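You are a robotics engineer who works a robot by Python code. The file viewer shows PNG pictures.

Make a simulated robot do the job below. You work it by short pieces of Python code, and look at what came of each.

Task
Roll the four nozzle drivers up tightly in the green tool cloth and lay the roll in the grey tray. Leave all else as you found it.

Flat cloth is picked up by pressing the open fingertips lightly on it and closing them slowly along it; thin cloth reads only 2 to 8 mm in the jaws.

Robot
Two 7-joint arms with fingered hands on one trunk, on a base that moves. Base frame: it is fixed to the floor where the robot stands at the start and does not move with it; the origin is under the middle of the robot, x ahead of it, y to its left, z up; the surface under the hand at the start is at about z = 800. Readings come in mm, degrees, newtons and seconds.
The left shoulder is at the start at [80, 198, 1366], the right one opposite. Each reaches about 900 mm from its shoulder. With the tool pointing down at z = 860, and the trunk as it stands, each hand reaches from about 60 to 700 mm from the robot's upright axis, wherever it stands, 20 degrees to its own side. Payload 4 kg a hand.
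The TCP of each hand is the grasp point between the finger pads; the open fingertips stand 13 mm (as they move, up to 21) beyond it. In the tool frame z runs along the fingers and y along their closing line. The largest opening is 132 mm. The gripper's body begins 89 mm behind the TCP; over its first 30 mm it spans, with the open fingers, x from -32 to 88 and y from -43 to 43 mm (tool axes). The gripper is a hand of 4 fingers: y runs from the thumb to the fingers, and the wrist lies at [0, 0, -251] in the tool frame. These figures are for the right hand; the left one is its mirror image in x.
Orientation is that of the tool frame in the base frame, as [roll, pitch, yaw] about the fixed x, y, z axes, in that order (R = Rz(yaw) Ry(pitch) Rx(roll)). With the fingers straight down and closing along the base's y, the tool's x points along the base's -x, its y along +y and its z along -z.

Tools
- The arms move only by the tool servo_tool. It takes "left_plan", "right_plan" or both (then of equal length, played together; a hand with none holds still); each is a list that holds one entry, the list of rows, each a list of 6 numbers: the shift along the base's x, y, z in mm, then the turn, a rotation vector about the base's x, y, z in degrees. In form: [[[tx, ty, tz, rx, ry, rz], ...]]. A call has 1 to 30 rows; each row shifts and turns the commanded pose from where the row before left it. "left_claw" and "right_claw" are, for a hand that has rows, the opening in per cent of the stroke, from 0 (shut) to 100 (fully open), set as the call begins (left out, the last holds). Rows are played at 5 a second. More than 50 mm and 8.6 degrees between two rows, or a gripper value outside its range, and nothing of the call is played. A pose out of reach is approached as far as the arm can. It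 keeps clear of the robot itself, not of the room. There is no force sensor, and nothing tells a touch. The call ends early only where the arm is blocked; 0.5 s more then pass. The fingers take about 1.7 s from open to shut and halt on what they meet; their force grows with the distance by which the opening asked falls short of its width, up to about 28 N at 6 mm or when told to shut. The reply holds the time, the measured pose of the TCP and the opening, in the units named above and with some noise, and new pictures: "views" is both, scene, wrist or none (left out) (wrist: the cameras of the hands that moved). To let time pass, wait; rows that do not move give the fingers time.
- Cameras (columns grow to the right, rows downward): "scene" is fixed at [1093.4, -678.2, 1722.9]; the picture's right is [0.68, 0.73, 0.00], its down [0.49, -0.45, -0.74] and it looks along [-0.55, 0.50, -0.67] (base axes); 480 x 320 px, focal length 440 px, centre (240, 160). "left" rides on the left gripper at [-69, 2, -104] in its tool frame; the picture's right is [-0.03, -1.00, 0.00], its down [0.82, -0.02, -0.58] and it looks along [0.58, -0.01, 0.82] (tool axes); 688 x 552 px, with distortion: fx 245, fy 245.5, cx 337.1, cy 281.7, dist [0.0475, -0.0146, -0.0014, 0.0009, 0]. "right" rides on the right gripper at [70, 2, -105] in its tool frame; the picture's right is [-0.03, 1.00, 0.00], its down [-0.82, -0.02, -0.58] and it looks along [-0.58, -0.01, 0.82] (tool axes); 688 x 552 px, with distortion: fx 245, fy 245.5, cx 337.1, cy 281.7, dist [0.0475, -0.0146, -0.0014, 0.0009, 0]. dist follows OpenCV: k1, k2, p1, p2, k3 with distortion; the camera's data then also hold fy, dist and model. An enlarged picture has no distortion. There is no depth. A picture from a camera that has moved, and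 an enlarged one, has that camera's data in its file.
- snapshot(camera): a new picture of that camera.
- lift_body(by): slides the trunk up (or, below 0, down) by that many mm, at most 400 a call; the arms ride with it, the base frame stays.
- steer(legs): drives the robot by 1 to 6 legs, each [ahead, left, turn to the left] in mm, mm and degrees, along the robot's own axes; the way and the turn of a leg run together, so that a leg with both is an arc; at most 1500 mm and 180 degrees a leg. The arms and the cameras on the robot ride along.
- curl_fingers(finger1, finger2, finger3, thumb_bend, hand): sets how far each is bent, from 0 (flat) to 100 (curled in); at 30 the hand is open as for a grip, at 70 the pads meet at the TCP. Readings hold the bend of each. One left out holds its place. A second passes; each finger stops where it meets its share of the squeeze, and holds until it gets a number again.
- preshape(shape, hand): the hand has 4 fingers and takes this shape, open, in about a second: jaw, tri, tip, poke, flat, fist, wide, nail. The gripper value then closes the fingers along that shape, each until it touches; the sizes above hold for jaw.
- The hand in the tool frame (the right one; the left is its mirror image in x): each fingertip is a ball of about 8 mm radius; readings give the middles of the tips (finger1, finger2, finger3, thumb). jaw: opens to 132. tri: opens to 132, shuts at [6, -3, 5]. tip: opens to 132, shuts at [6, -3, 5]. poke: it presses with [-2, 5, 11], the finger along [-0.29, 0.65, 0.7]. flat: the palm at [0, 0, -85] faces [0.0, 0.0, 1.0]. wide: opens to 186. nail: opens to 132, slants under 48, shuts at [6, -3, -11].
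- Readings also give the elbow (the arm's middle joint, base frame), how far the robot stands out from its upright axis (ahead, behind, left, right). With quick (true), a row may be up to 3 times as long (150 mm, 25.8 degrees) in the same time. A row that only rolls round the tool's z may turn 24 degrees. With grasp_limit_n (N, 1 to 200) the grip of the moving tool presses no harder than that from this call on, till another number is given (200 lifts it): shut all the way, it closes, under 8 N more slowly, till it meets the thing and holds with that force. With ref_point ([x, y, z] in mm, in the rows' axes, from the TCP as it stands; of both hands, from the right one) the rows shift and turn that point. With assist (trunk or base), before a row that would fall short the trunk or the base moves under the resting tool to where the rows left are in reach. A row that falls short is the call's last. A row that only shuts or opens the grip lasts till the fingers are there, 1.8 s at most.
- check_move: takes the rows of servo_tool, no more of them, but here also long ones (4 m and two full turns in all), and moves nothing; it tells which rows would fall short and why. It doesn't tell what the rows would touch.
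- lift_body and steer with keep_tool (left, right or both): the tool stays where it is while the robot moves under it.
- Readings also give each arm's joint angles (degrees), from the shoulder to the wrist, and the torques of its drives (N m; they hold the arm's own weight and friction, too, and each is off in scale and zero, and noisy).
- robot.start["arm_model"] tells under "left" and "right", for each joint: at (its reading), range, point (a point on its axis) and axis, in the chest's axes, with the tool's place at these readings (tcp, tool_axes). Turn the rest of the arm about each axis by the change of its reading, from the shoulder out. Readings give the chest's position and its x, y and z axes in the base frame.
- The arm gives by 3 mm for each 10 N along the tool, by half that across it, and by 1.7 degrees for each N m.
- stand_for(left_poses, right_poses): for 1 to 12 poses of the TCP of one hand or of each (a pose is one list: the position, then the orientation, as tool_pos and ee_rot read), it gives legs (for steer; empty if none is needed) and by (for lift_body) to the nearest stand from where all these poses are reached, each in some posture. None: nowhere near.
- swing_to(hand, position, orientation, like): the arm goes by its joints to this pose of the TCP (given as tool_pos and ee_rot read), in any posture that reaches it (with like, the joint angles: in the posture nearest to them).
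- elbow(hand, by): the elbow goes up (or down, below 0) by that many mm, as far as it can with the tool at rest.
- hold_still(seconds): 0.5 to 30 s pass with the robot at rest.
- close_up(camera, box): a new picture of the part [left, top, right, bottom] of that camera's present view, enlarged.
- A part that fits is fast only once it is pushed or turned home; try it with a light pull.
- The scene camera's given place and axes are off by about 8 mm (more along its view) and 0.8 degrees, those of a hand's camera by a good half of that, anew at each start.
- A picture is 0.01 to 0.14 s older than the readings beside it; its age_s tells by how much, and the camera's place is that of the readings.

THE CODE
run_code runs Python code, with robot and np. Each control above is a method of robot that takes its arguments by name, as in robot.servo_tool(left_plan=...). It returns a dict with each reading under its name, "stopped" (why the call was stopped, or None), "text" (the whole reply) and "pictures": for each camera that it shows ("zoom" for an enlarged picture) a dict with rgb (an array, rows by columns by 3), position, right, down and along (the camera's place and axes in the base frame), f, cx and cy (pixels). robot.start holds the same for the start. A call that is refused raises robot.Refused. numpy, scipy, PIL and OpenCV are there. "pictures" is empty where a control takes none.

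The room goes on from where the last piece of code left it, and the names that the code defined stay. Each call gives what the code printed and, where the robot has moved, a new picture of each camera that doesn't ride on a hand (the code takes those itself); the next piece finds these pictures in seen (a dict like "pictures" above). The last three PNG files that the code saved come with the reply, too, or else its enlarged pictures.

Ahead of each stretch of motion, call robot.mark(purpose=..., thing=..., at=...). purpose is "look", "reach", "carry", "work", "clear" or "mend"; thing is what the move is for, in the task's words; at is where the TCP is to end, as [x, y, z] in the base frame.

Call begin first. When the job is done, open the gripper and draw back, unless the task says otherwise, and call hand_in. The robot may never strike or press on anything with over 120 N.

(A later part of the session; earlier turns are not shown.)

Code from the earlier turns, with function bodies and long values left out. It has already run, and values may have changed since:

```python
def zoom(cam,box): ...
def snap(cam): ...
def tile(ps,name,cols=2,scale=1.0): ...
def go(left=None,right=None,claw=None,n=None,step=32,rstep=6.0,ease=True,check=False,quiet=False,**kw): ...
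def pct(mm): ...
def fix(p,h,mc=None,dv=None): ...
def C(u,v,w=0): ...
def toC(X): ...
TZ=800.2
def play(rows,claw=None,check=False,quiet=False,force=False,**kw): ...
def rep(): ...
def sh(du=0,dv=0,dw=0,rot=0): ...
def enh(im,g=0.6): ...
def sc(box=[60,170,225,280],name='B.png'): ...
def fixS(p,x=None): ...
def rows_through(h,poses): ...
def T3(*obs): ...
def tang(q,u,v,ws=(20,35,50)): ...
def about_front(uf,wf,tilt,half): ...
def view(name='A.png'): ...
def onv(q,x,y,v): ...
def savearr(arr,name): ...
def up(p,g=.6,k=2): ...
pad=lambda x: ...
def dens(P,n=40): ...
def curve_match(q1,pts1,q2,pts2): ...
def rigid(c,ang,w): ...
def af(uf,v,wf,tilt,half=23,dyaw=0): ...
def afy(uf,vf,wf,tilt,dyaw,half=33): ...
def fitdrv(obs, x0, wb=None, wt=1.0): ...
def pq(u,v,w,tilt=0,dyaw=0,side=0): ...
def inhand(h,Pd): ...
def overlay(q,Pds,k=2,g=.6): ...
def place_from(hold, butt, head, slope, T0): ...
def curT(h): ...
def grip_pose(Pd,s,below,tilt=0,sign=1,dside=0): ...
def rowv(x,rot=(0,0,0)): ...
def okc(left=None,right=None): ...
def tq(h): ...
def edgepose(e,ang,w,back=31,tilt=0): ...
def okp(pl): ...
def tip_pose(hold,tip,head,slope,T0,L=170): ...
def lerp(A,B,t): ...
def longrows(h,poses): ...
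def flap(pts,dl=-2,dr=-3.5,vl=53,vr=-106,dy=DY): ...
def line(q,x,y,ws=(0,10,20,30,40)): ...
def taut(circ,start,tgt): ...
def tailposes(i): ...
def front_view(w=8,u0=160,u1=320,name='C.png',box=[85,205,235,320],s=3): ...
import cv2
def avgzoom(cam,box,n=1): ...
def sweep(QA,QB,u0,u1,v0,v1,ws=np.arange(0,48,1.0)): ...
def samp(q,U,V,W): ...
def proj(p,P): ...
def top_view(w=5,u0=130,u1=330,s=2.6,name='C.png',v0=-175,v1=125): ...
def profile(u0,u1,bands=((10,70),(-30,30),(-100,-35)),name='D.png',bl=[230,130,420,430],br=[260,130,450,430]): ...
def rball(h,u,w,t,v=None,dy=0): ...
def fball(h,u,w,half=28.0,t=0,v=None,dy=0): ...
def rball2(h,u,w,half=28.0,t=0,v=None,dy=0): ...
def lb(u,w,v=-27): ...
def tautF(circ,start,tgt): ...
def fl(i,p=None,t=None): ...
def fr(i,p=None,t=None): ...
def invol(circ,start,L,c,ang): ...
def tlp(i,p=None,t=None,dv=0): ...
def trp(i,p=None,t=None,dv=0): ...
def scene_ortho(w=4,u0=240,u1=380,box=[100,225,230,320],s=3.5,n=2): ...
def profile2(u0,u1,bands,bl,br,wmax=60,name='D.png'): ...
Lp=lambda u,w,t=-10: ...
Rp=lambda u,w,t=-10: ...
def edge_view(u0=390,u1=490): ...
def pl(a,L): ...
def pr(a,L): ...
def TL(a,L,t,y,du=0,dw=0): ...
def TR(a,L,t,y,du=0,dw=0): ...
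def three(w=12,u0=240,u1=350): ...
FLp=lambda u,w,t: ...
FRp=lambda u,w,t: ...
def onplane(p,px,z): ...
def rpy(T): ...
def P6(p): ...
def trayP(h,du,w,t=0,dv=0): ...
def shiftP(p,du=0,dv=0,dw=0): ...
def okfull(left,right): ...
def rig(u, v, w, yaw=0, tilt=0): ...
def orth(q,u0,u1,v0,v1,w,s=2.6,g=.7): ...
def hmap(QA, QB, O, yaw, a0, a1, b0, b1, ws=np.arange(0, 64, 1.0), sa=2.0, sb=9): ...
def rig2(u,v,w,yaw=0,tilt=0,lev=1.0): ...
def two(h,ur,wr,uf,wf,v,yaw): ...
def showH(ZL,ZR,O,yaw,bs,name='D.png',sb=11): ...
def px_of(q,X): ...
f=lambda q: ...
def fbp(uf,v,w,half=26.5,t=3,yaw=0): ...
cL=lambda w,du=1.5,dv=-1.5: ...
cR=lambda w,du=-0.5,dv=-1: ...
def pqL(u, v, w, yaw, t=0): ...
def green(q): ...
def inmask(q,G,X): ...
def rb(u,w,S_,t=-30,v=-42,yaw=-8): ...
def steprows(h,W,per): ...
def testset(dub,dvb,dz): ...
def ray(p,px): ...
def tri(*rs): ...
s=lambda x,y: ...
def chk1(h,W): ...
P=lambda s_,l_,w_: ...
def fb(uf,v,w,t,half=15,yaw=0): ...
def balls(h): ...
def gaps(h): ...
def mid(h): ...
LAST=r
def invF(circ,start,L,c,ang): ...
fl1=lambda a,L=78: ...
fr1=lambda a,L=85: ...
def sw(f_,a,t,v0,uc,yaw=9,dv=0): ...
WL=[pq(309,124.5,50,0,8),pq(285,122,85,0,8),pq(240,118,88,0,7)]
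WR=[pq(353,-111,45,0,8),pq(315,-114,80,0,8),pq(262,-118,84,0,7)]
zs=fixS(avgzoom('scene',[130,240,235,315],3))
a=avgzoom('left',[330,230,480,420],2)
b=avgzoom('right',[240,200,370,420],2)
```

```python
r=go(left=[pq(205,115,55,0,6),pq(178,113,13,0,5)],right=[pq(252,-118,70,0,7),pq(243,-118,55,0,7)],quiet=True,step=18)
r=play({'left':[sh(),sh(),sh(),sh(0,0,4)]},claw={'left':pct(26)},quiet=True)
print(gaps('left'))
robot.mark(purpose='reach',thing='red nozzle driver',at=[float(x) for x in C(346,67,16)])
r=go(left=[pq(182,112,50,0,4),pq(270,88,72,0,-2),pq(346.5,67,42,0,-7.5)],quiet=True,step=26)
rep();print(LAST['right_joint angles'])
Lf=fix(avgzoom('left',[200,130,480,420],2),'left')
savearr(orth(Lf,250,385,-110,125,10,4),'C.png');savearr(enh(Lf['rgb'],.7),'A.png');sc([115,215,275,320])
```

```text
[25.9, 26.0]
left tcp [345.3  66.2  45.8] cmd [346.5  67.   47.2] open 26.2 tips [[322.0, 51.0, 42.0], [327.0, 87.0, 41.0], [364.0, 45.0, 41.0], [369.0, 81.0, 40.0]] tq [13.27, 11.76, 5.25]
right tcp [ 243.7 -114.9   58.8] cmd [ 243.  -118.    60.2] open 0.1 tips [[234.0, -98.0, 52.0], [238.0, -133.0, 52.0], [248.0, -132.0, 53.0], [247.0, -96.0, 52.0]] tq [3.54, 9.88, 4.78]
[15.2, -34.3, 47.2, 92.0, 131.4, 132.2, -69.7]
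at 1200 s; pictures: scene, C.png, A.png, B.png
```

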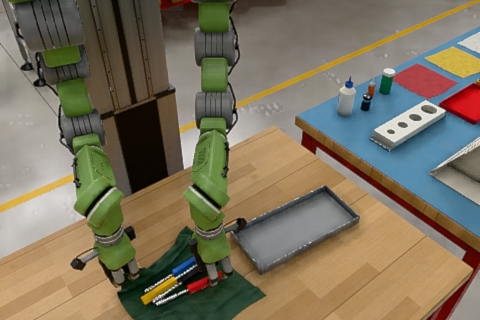

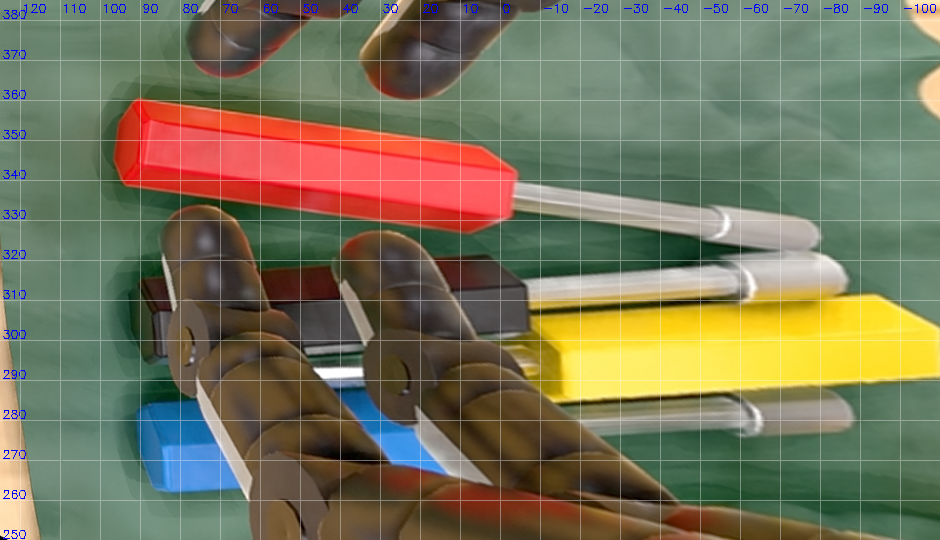

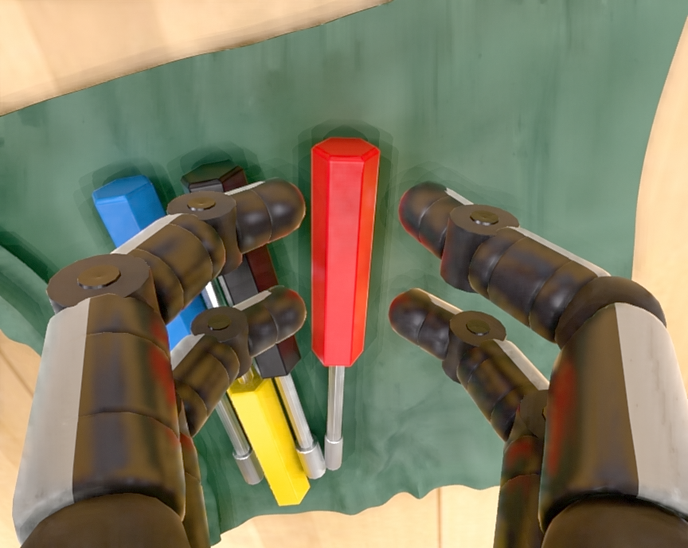

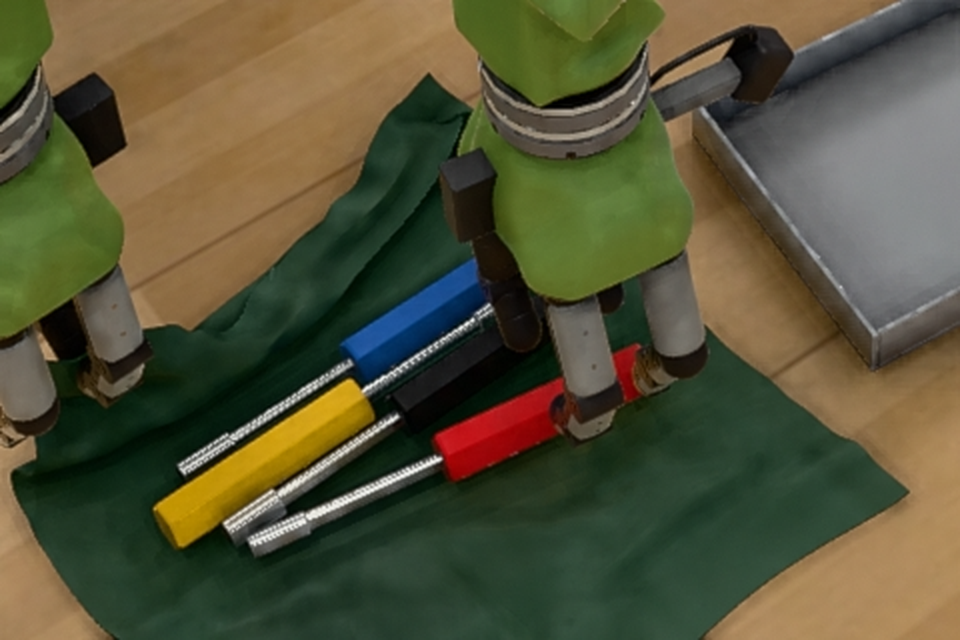

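```python
r=go(left=[pq(348.7,67,26,0,-7.5),pq(349.2,67,11.5,0,-7.5)],quiet=True,step=9)
rep()
r=play({'left':[sh()]*5},claw={'left':pct(10)},quiet=True,grasp_limit_n=15)
print(gaps('left'))
robot.mark(purpose='carry',thing='red nozzle driver',at=[float(x) for x in C(289,62,30)])
r=go(left=[pq(351,67,25,0,-7),pq(348,67,48,0,-5)],quiet=True,step=12)
rep();print(gaps('left'))
view();sc([115,215,275,320])
```

```text
left tcp [348.6  66.3  18.8] cmd [349.2  67.   16.7] open 26.2 tips [[327.0, 51.0, 14.0], [330.0, 87.0, 14.0], [367.0, 45.0, 14.0], [372.0, 81.0, 13.0]] tq [11.62, 11.1, 4.97]
right tcp [ 244.  -114.9   58.7] cmd [ 243.  -118.    60.2] open 0.1 tips [[234.0, -98.0, 52.0], [239.0, -134.0, 52.0], [248.0, -133.0, 53.0], [248.0, -96.0, 52.0]] tq [3.82, 9.42, 5.3]
[18.2, 16.3]
left tcp [347.   66.1  52.8] cmd [348.   67.   53.2] open 8.8 tips [[332.0, 49.0, 47.0], [336.0, 85.0, 47.0], [358.0, 47.0, 48.0], [361.0, 83.0, 47.0]] tq [13.89, 11.84, 5.51]
right tcp [ 244.  -114.9   58.7] cmd [ 243.  -118.    60.2] open 0.1 tips [[234.0, -98.0, 52.0], [239.0, -134.0, 52.0], [248.0, -133.0, 53.0], [248.0, -96.0, 52.0]] tq [3.8, 9.49, 5.52]
[10.4, 9.8]
at 1210 s; pictures: scene, A.png, B.png
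```

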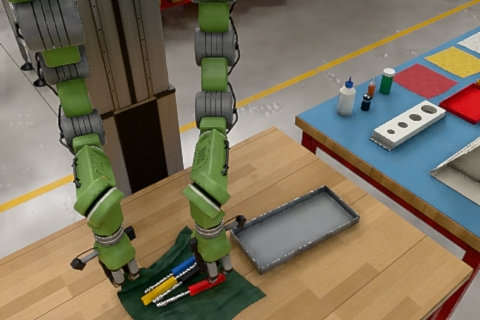

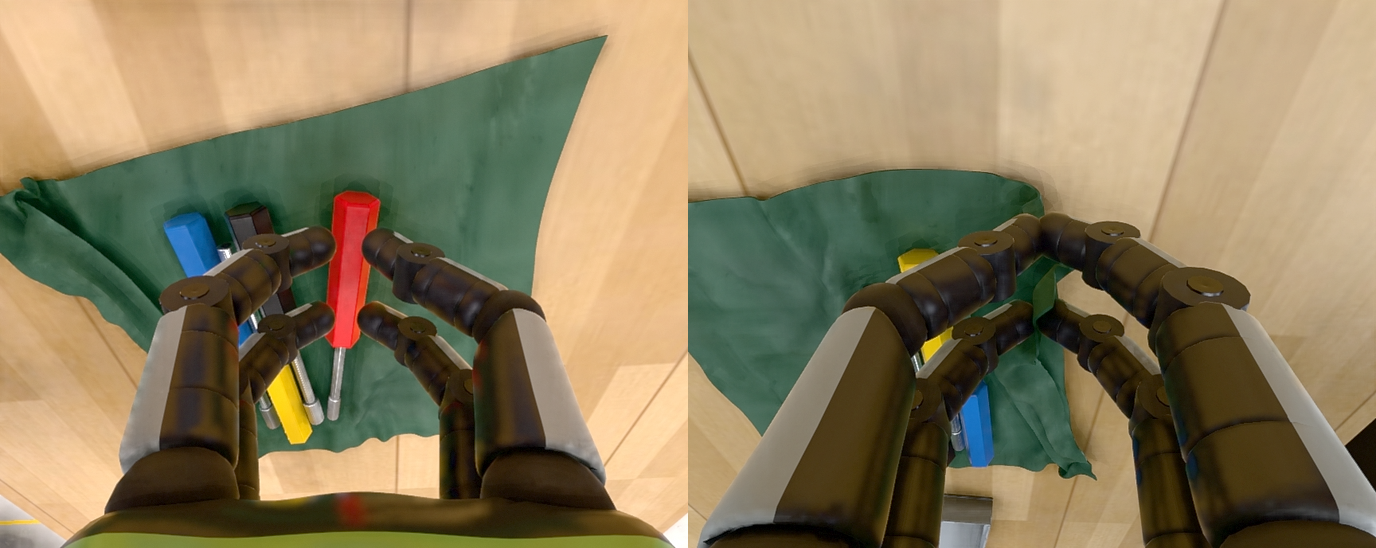

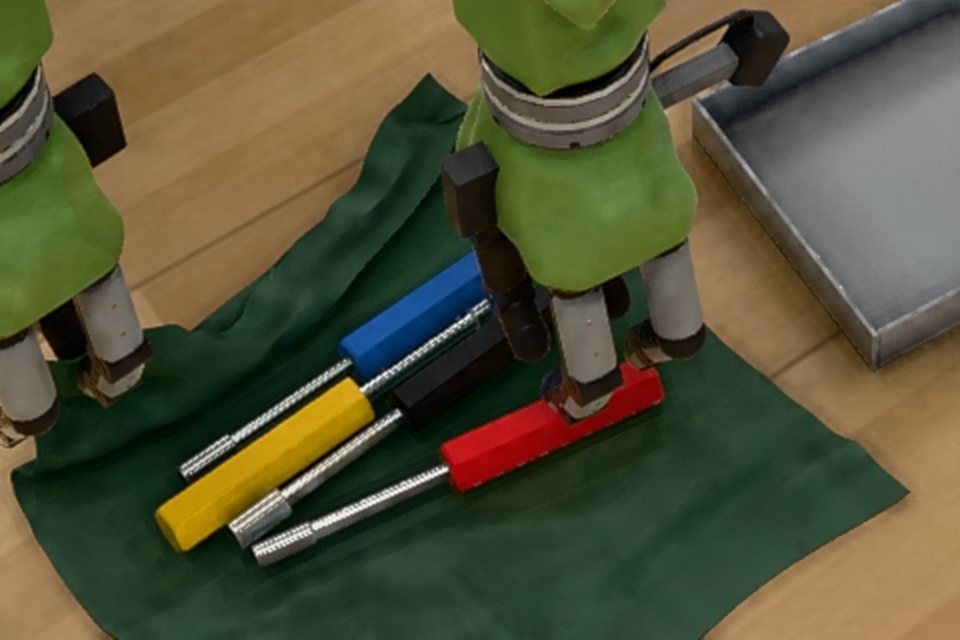

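```python
Lf=fix(avgzoom('left',[200,130,480,420],2),'left');zs=fixS(avgzoom('scene',[130,240,235,315],3))
savearr(np.vstack([orth(Lf,250,385,-110,125,10,4),orth(zs,250,385,-110,125,10,4)]),'C.png')
```

```text
at 1213 s; pictures: C.png
```

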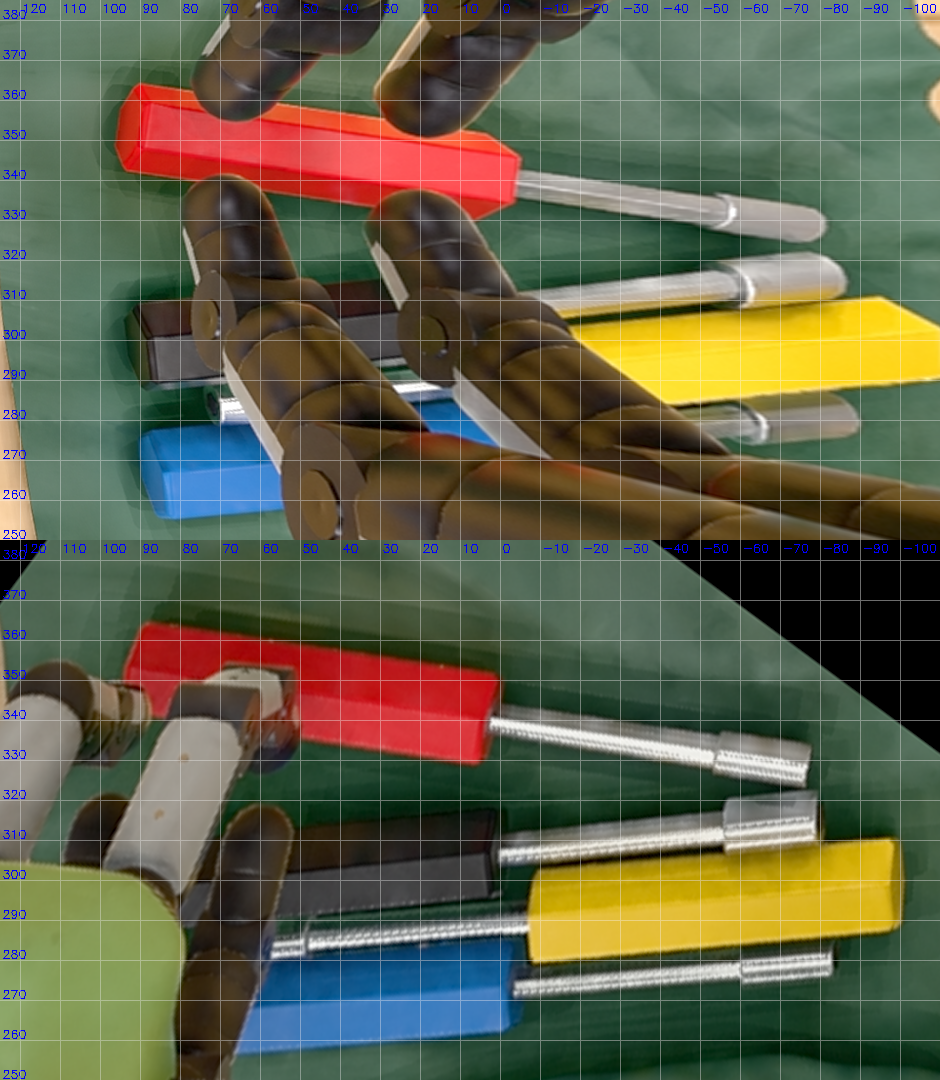

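```python
robot.mark(purpose='mend',thing='red nozzle driver',at=[float(x) for x in C(348,52,16)])
r=go(left=[pq(348.3,54,34,0,-7.6),pq(348.3,52,24,0,-7.6),pq(348.3,52,10.6,0,-7.6)],claw={'left':pct(26)},quiet=True,step=8)
rep();savearr(enh(zoom('left',[230,150,460,420])['rgb'],.7),'A.png')
```

```text
left tcp [348.4  52.7  17. ] cmd [348.3  52.   15.8] open 24.6 tips [[326.0, 37.0, 12.0], [330.0, 74.0, 12.0], [367.0, 32.0, 13.0], [371.0, 68.0, 12.0]] tq [12.38, 10.22, 4.29]
right tcp [ 243.9 -114.8   58.7] cmd [ 243.  -118.    60.2] open 0.1 tips [[234.0, -98.0, 52.0], [239.0, -133.0, 52.0], [248.0, -132.0, 53.0], [248.0, -96.0, 52.0]] tq [3.75, 9.86, 5.34]
at 1217 s; pictures: scene, A.png
```

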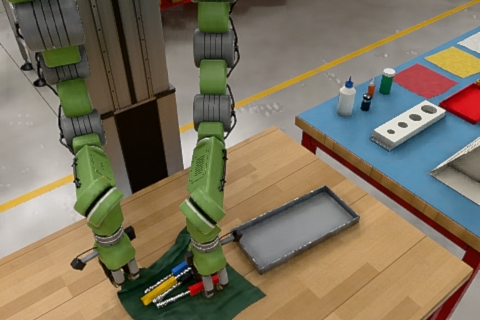

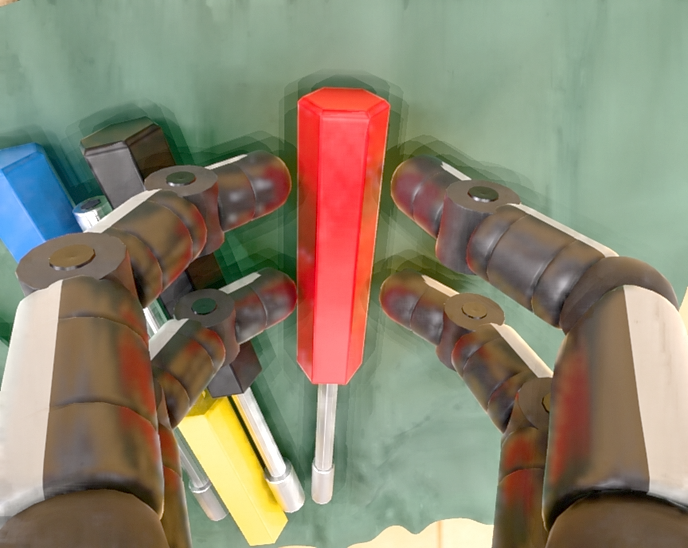

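```python
r=play({'left':[sh(0,0,-2),sh(),sh()]},quiet=True)
print(mid('left'))
r=play({'left':[sh()]*5},claw={'left':pct(11)},quiet=True,grasp_limit_n=15)
print(gaps('left'),mid('left'))
robot.mark(purpose='carry',thing='red nozzle driver',at=[float(x) for x in C(289,48,30)])
r=go(left=[pq(348.3,52,22,0,-7.6),pq(345,52,46,0,-5)],quiet=True,step=12)
rep();print(gaps('left'))
view();sc([115,215,275,320])
```

```text
[349.   51.8  12.3]
[16.1, 16.7] [348.   52.4  10.4]
left tcp [345.3  52.1  49.5] cmd [345.   52.   51.2] open 16.4 tips [[327.0, 35.0, 44.0], [330.0, 72.0, 44.0], [359.0, 33.0, 45.0], [362.0, 69.0, 44.0]] tq [14.9, 12.18, 5.75]
right tcp [ 244.1 -115.    58.7] cmd [ 243.  -118.    60.2] open 0.1 tips [[234.0, -98.0, 52.0], [239.0, -134.0, 52.0], [248.0, -133.0, 53.0], [248.0, -96.0, 52.0]] tq [3.4, 9.75, 5.45]
[16.1, 16.7]
at 1225 s; pictures: scene, A.png, B.png
```

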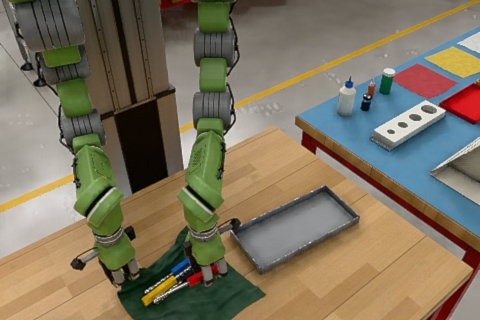

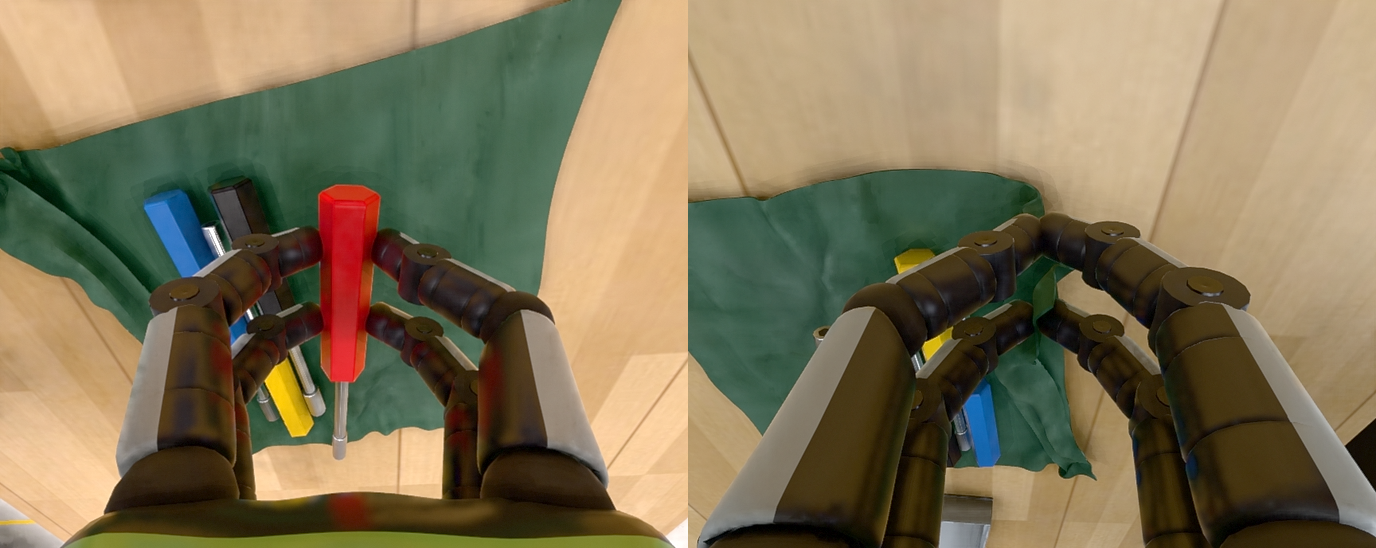

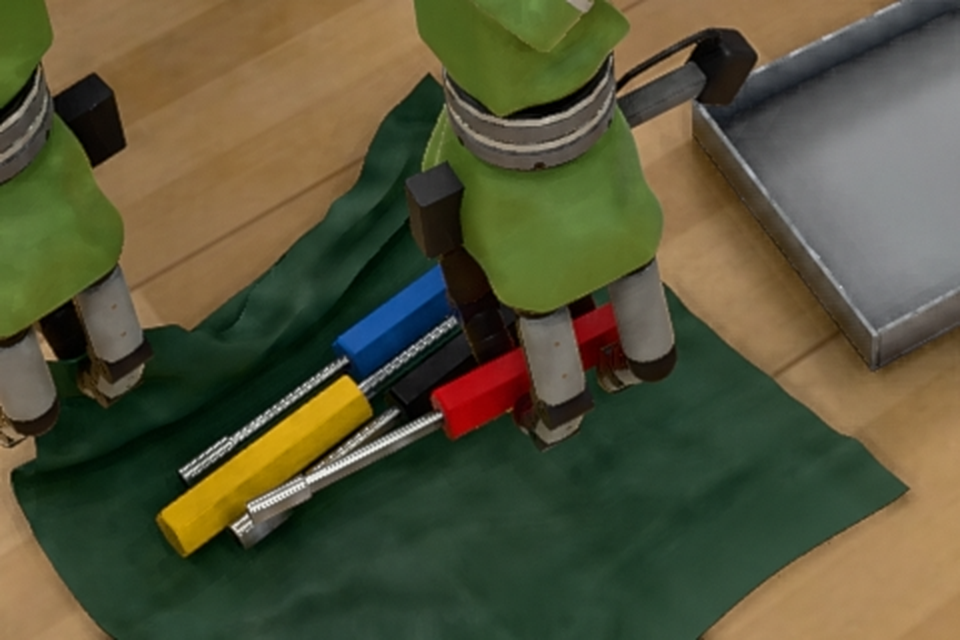

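```python
Lf=fix(avgzoom('left',[200,130,480,420],2),'left');zs=fixS(avgzoom('scene',[130,240,235,315],3))
savearr(np.vstack([orth(Lf,235,370,-110,125,10,4),orth(zs,235,370,-110,125,10,4)]),'C.png')
savearr(orth(Lf,300,385,-110,125,46,4),'D.png')
```

```text
at 1229 s; pictures: C.png, D.png
```

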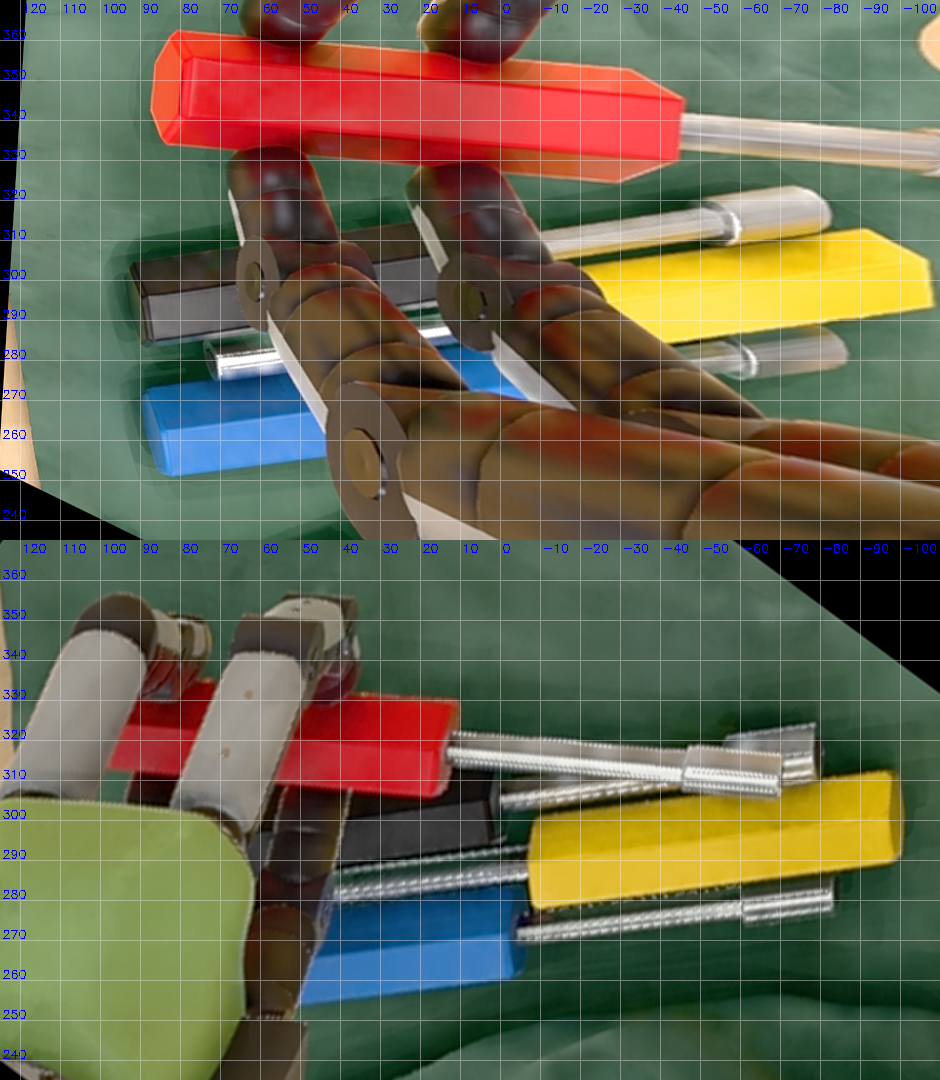

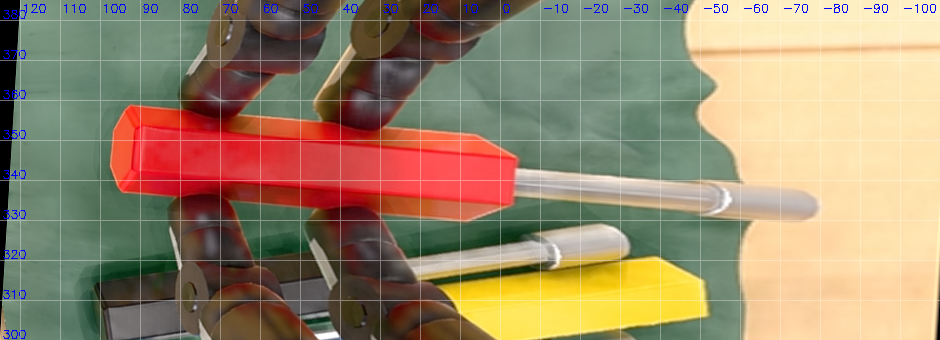

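```python
r=go(left=[pq(310,49,49,0,3),pq(286,47,44,0,6.3),pq(284,47,31.5,0,6.5)],quiet=True,step=14)
rep();print(gaps('left'))
Lf=fix(avgzoom('left',[230,130,460,440],2),'left');savearr(enh(Lf['rgb'],.7),'A.png');sc([125,235,235,315])
```

```text
left tcp [282.9  44.8  35.5] cmd [284.   47.   36.7] open 16.4 tips [[264.0, 61.0, 30.0], [268.0, 25.0, 30.0], [300.0, 29.0, 31.0], [296.0, 65.0, 30.0]] tq [12.09, 12.21, 5.99]
right tcp [ 243.9 -114.6   58.5] cmd [ 243.  -118.    60.2] open 0.1 tips [[234.0, -98.0, 52.0], [239.0, -133.0, 51.0], [248.0, -132.0, 53.0], [248.0, -96.0, 52.0]] tq [3.12, 9.46, 5.99]
[16.1, 16.7]
at 1235 s; pictures: scene, A.png, B.png
```

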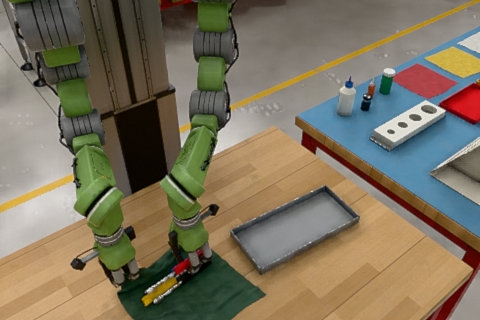

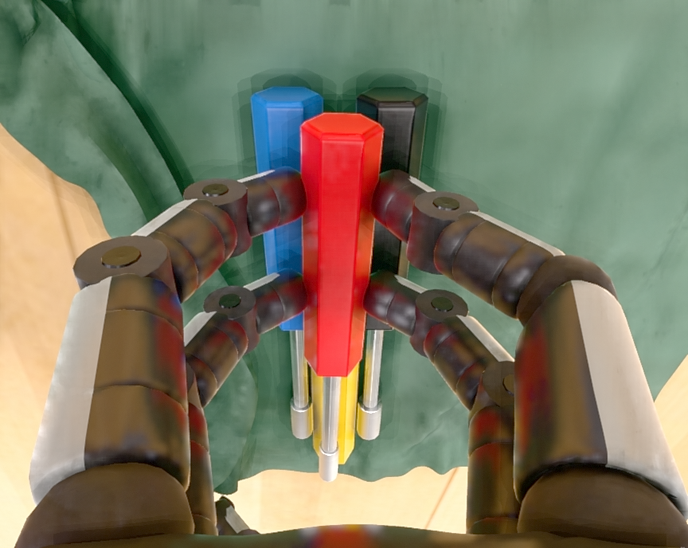

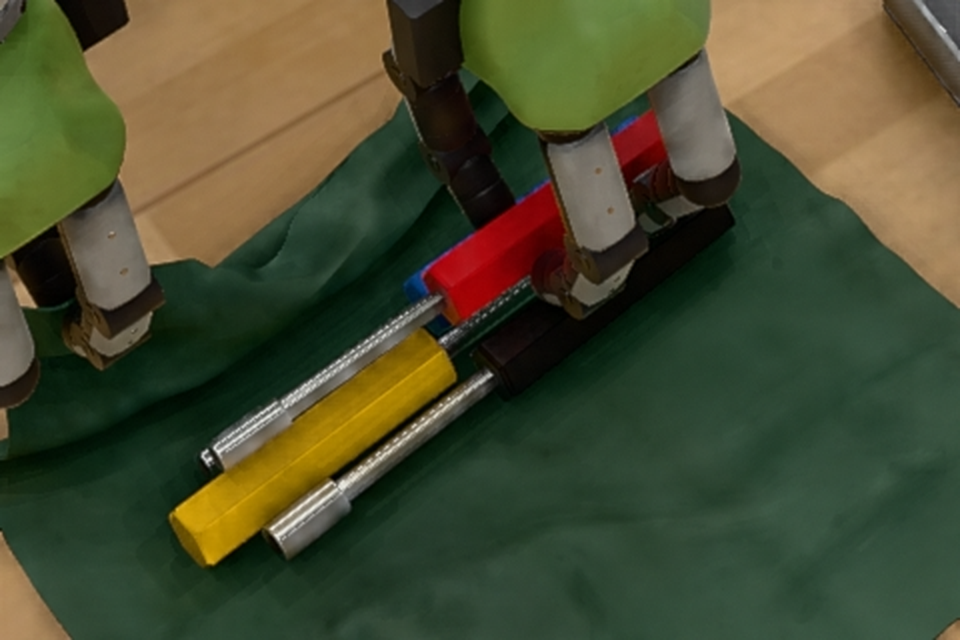

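```python
r=play({'left':[sh(0.6,2,-0.8),sh(),sh()]},quiet=True)
robot.mark(purpose='clear',thing='red nozzle driver',at=[float(x) for x in C(240,80,65)])
r=play({'left':[sh()]*5},claw={'left':pct(31)},quiet=True)
print(gaps('left'))
r=go(left=[pq(284,50,52,0,6.5),pq(245,78,66,0,6),pq(195,98,55,0,6)],quiet=True,step=22)
rep()
view();sc([125,215,245,315])
Lf=fix(snap('left'),'left');Rf=fix(snap('right'),'right')
savearr(np.vstack([orth(Lf,140,330,-130,150,8,3),orth(Rf,140,330,-130,150,8,3)]),'C.png')
```

```text
[31.1, 30.1]
left tcp [191.9  97.7  60.3] cmd [195.   98.   60.2] open 29.9 tips [[170.0, 77.0, 54.0], [167.0, 113.0, 53.0], [213.0, 118.0, 55.0], [217.0, 82.0, 55.0]] tq [7.16, 10.67, 5.21]
right tcp [ 243.6 -114.2   58.8] cmd [ 243.  -118.    60.2] open 0.1 tips [[233.0, -97.0, 52.0], [238.0, -133.0, 52.0], [248.0, -132.0, 53.0], [247.0, -96.0, 52.0]] tq [2.77, 9.84, 5.35]
at 1245 s; pictures: scene, A.png, B.png, C.png
```

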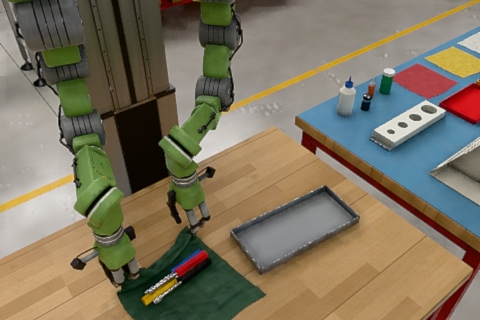

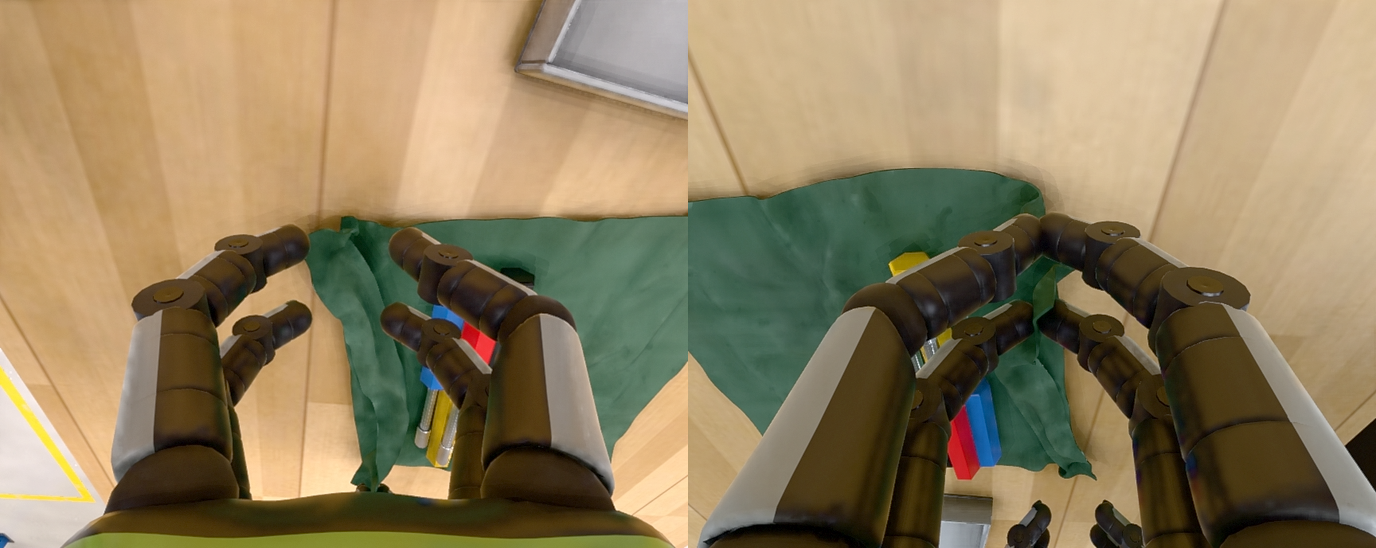

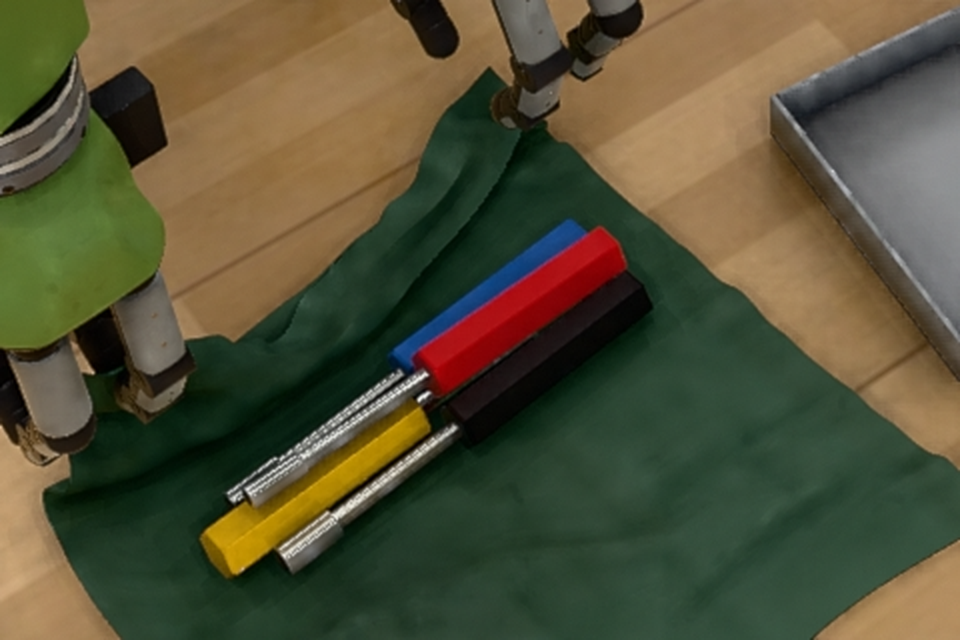

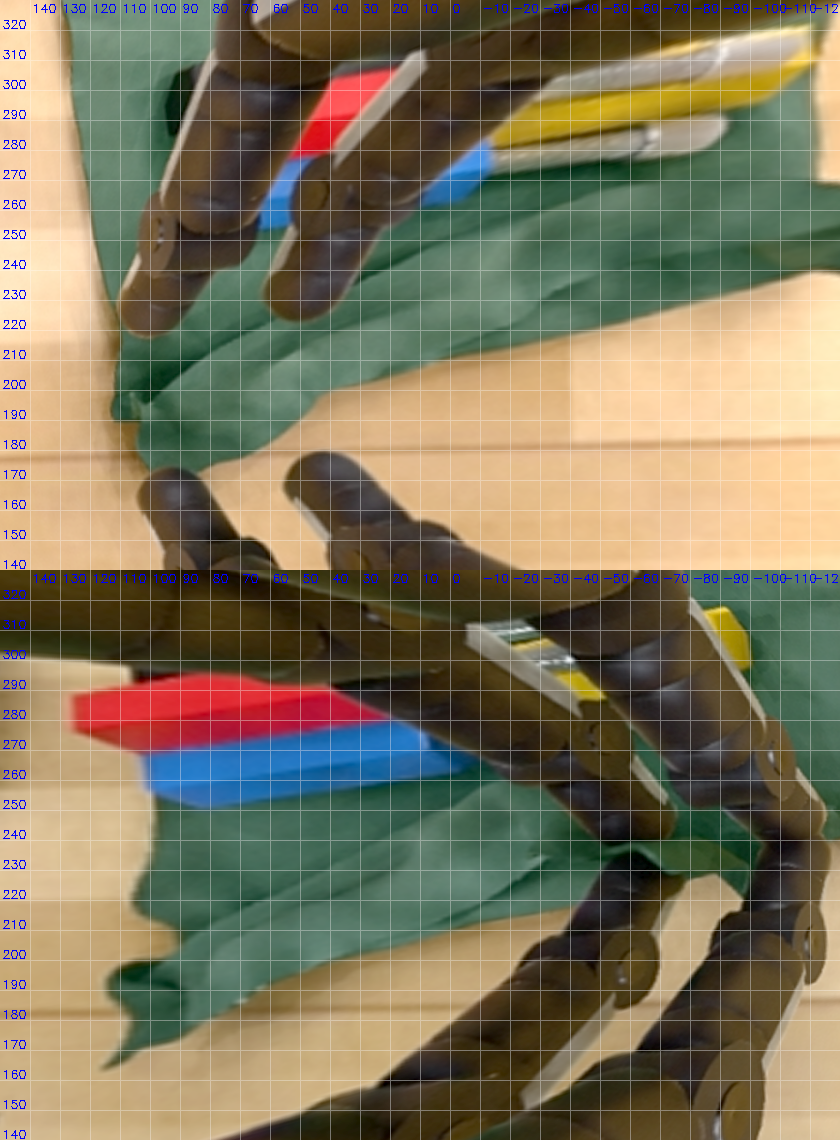

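```python
a=avgzoom('left',[290,180,390,290],3);b=avgzoom('right',[325,360,405,430],3);c=avgzoom('scene',[168,215,208,255],3)
cc=cv2.resize(enh(c['rgb'],.5),None,fx=1.4,fy=1.4)
tile([enh(a['rgb'],.6),enh(b['rgb'],.6),cc],'A.png')
A_=fix(a,'left');B_=fix(b,'right');C_=fixS(c)
```

```text
at 1250 s; pictures: A.png
```

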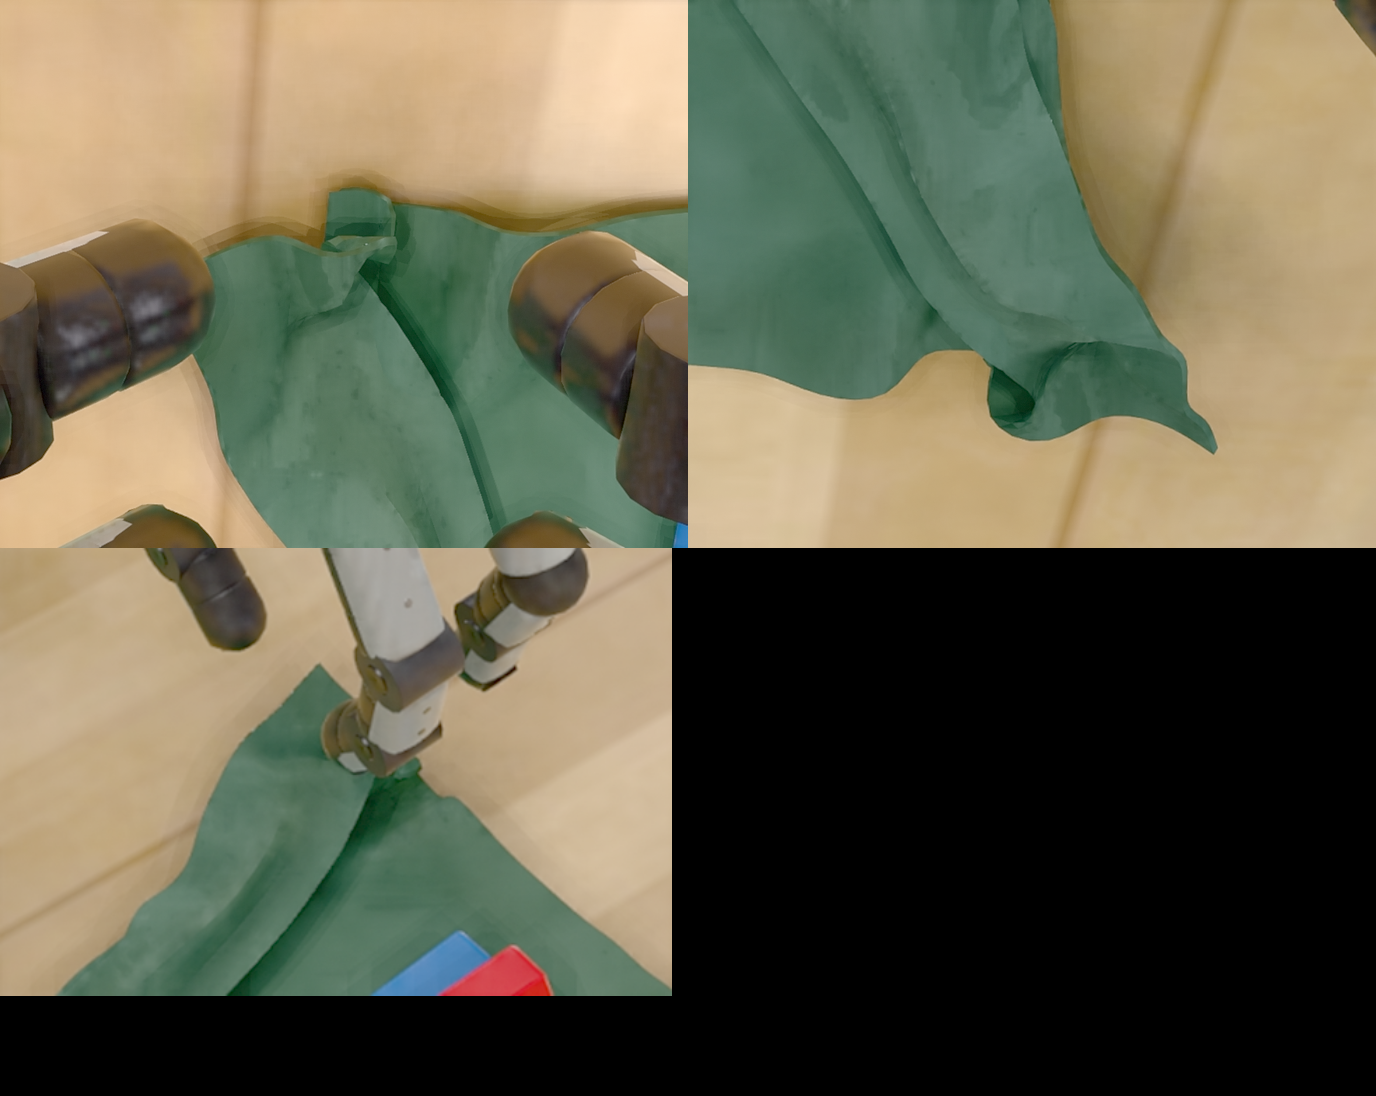

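```python
print('corner',tri(ray(B_,(527,453)),ray(C_,(227,83))))
print('edge1',tri(ray(B_,(495,358)),ray(C_,(175,135))))
print('bump',tri(ray(B_,(345,440)),ray(A_,(360,188))), tri(ray(B_,(425,416)),ray(A_,(320,250))))
for px in ((207,257),(192,355),(215,410),(232,475),(275,540),(270,236),(365,270),(450,400)):
    print(px,[np.round(toC(onplane(A_,px,TZ+w))[:2],0).tolist() for w in (2,8,14)])
for px in ((527,453),(500,405),(495,358),(450,300),(405,235),(375,150)):
    print('R',px,[np.round(toC(onplane(B_,px,TZ+w))[:2],0).tolist() for w in (2,8,14)])
```

```text
corner (array([168. ,  98.5,  17.9]), 0.5)
edge1 (array([177.9,  72.6,  18.8]), 0.8)
bump (array([192.6, 113.5,   9.5]), 1.1) (array([185.4, 103.5,  10.6]), 4.0)
(207, 257) [[173.0, 97.0], [173.0, 100.0], [174.0, 103.0]]
(192, 355) [[172.0, 81.0], [172.0, 84.0], [173.0, 87.0]]
(215, 410) [[176.0, 71.0], [176.0, 75.0], [177.0, 78.0]]
(232, 475) [[180.0, 59.0], [180.0, 63.0], [180.0, 67.0]]
(275, 540) [[189.0, 47.0], [188.0, 51.0], [188.0, 55.0]]
(270, 236) [[182.0, 102.0], [182.0, 104.0], [182.0, 107.0]]
(365, 270) [[197.0, 98.0], [196.0, 101.0], [196.0, 104.0]]
(450, 400) [[214.0, 78.0], [212.0, 81.0], [211.0, 85.0]]
R (527, 453) [[159.0, 129.0], [163.0, 117.0], [166.0, 105.0]]
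R (500, 405) [[166.0, 115.0], [170.0, 104.0], [173.0, 93.0]]
R (495, 358) [[170.0, 102.0], [173.0, 91.0], [176.0, 80.0]]
R (450, 300) [[180.0, 87.0], [182.0, 77.0], [185.0, 66.0]]
R (405, 235) [[189.0, 71.0], [191.0, 62.0], [194.0, 52.0]]
R (375, 150) [[197.0, 52.0], [199.0, 43.0], [201.0, 34.0]]
at 1250 s; pictures: none, as the robot has not moved
```

```python
robot.mark(purpose='reach',thing='near corner of the green tool cloth',at=[float(x) for x in C(176,110,19)])
r=go(left=[pq(180,108,34,-9,10),pq(178.5,110,14,-12,10)],claw={'left':pct(22)},quiet=True,step=12)
rep();a=zoom('left',[260,220,420,390])
r=play({'left':[sh()]*6},claw={'left':0},quiet=True,grasp_limit_n=14)
print(gaps('left'),balls('left').round(0).tolist())
b=avgzoom('left',[260,220,420,390],2);c=avgzoom('right',[325,360,405,430],2)
tile([enh(a['rgb'],.6),enh(b['rgb'],.6),enh(c['rgb'],.6)],'A.png')
```

```text
left tcp [176.2 110.9  20.2] cmd [177.4 109.8  19.1] open 22.3 tips [[163.0, 90.0, 11.0], [157.0, 125.0, 11.0], [192.0, 132.0, 20.0], [197.0, 97.0, 19.0]] tq [4.62, 9.27, 6.35]
right tcp [ 243.6 -114.3   58.7] cmd [ 243.  -118.    60.2] open 0.1 tips [[233.0, -97.0, 52.0], [238.0, -133.0, 52.0], [248.0, -132.0, 53.0], [247.0, -96.0, 52.0]] tq [3.8, 10.05, 5.05]
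[-8.1, -6.8] [[170.0, 129.0, 13.0], [178.0, 92.0, 14.0], [186.0, 94.0, 16.0], [179.0, 129.0, 15.0]]
at 1257 s; pictures: scene, A.png
```

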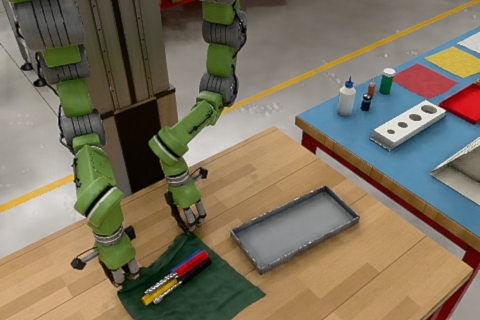

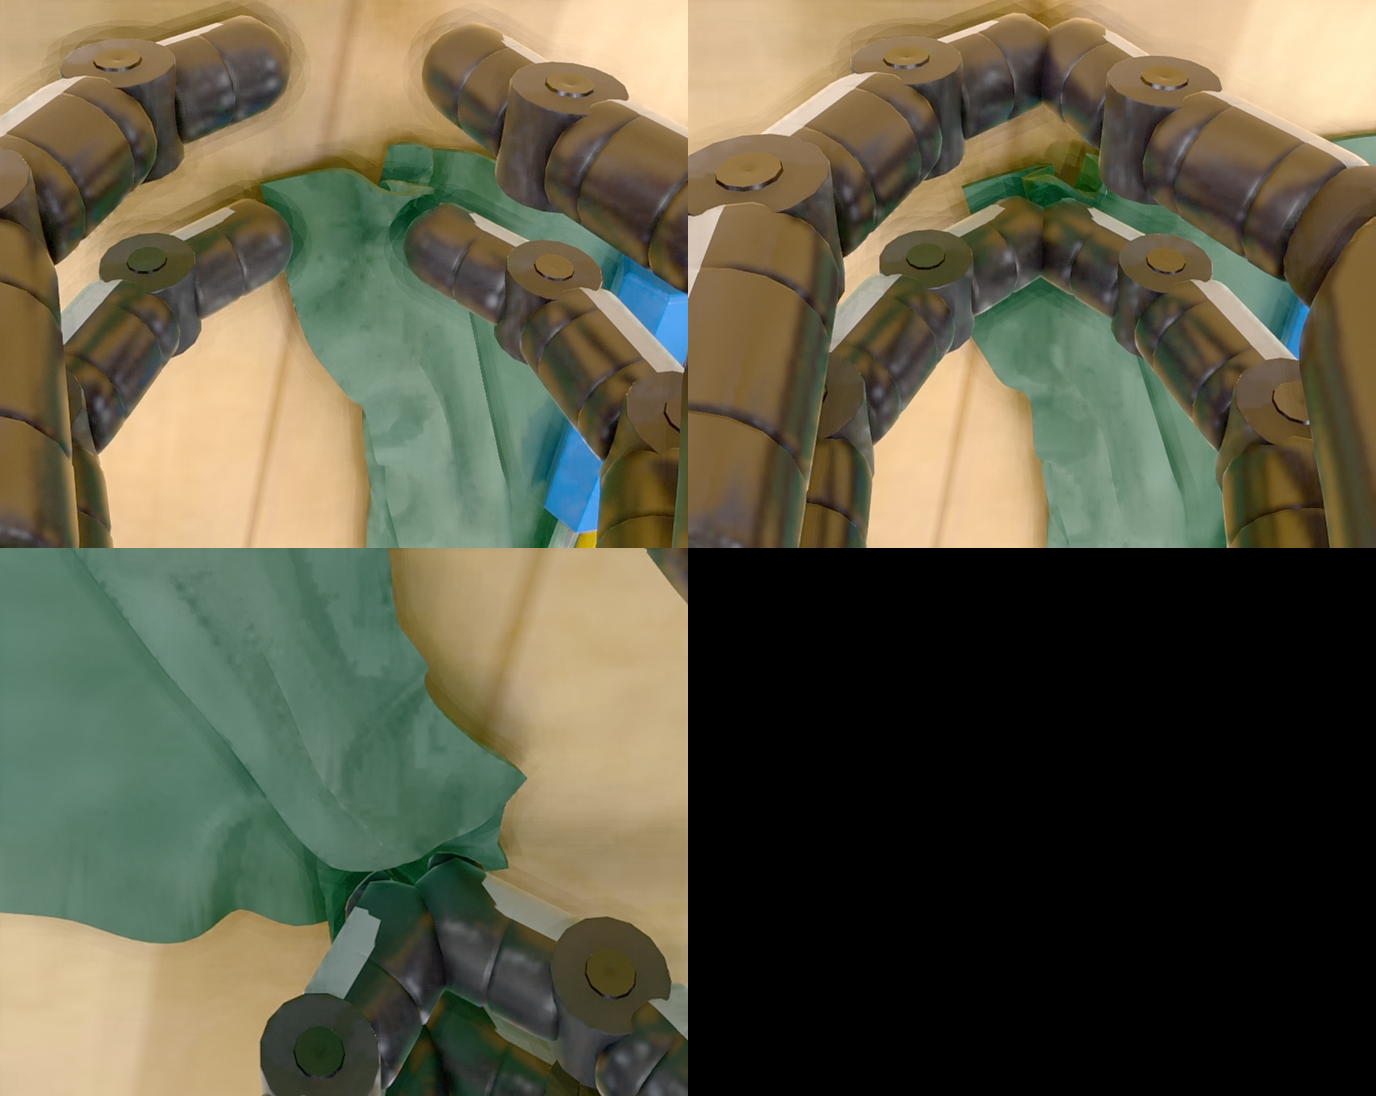

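```python
robot.mark(purpose='mend',thing='near corner of the green tool cloth',at=[float(x) for x in C(166,100,19)])
r=go(left=[pq(176,108,24,-16,12),pq(166,102,24,-18,15),pq(163,100,16,-20,16)],claw={'left':pct(26)},quiet=True,step=8)
rep()
a=avgzoom('left',[260,220,420,390],2);b=avgzoom('right',[325,360,405,430],2);c=avgzoom('scene',[168,215,208,255],3)
cc=cv2.resize(enh(c['rgb'],.5),None,fx=1.4,fy=1.4)
tile([enh(a['rgb'],.6),enh(b['rgb'],.6),cc],'A.png')
A_=fix(a,'left');B_=fix(b,'right');C_=fixS(c)
```

```text
left tcp [162.3  99.7  21.4] cmd [161.3  99.5  20.9] open 25.0 tips [[140.0, 112.0, 9.0], [150.0, 78.0, 10.0], [179.0, 123.0, 24.0], [188.0, 88.0, 23.0]] tq [4.74, 8.97, 6.0]
right tcp [ 243.6 -114.4   58.7] cmd [ 243.  -118.    60.2] open 0.1 tips [[233.0, -97.0, 52.0], [238.0, -133.0, 52.0], [248.0, -132.0, 53.0], [247.0, -96.0, 52.0]] tq [3.71, 9.54, 5.38]
at 1261 s; pictures: scene, A.png
```

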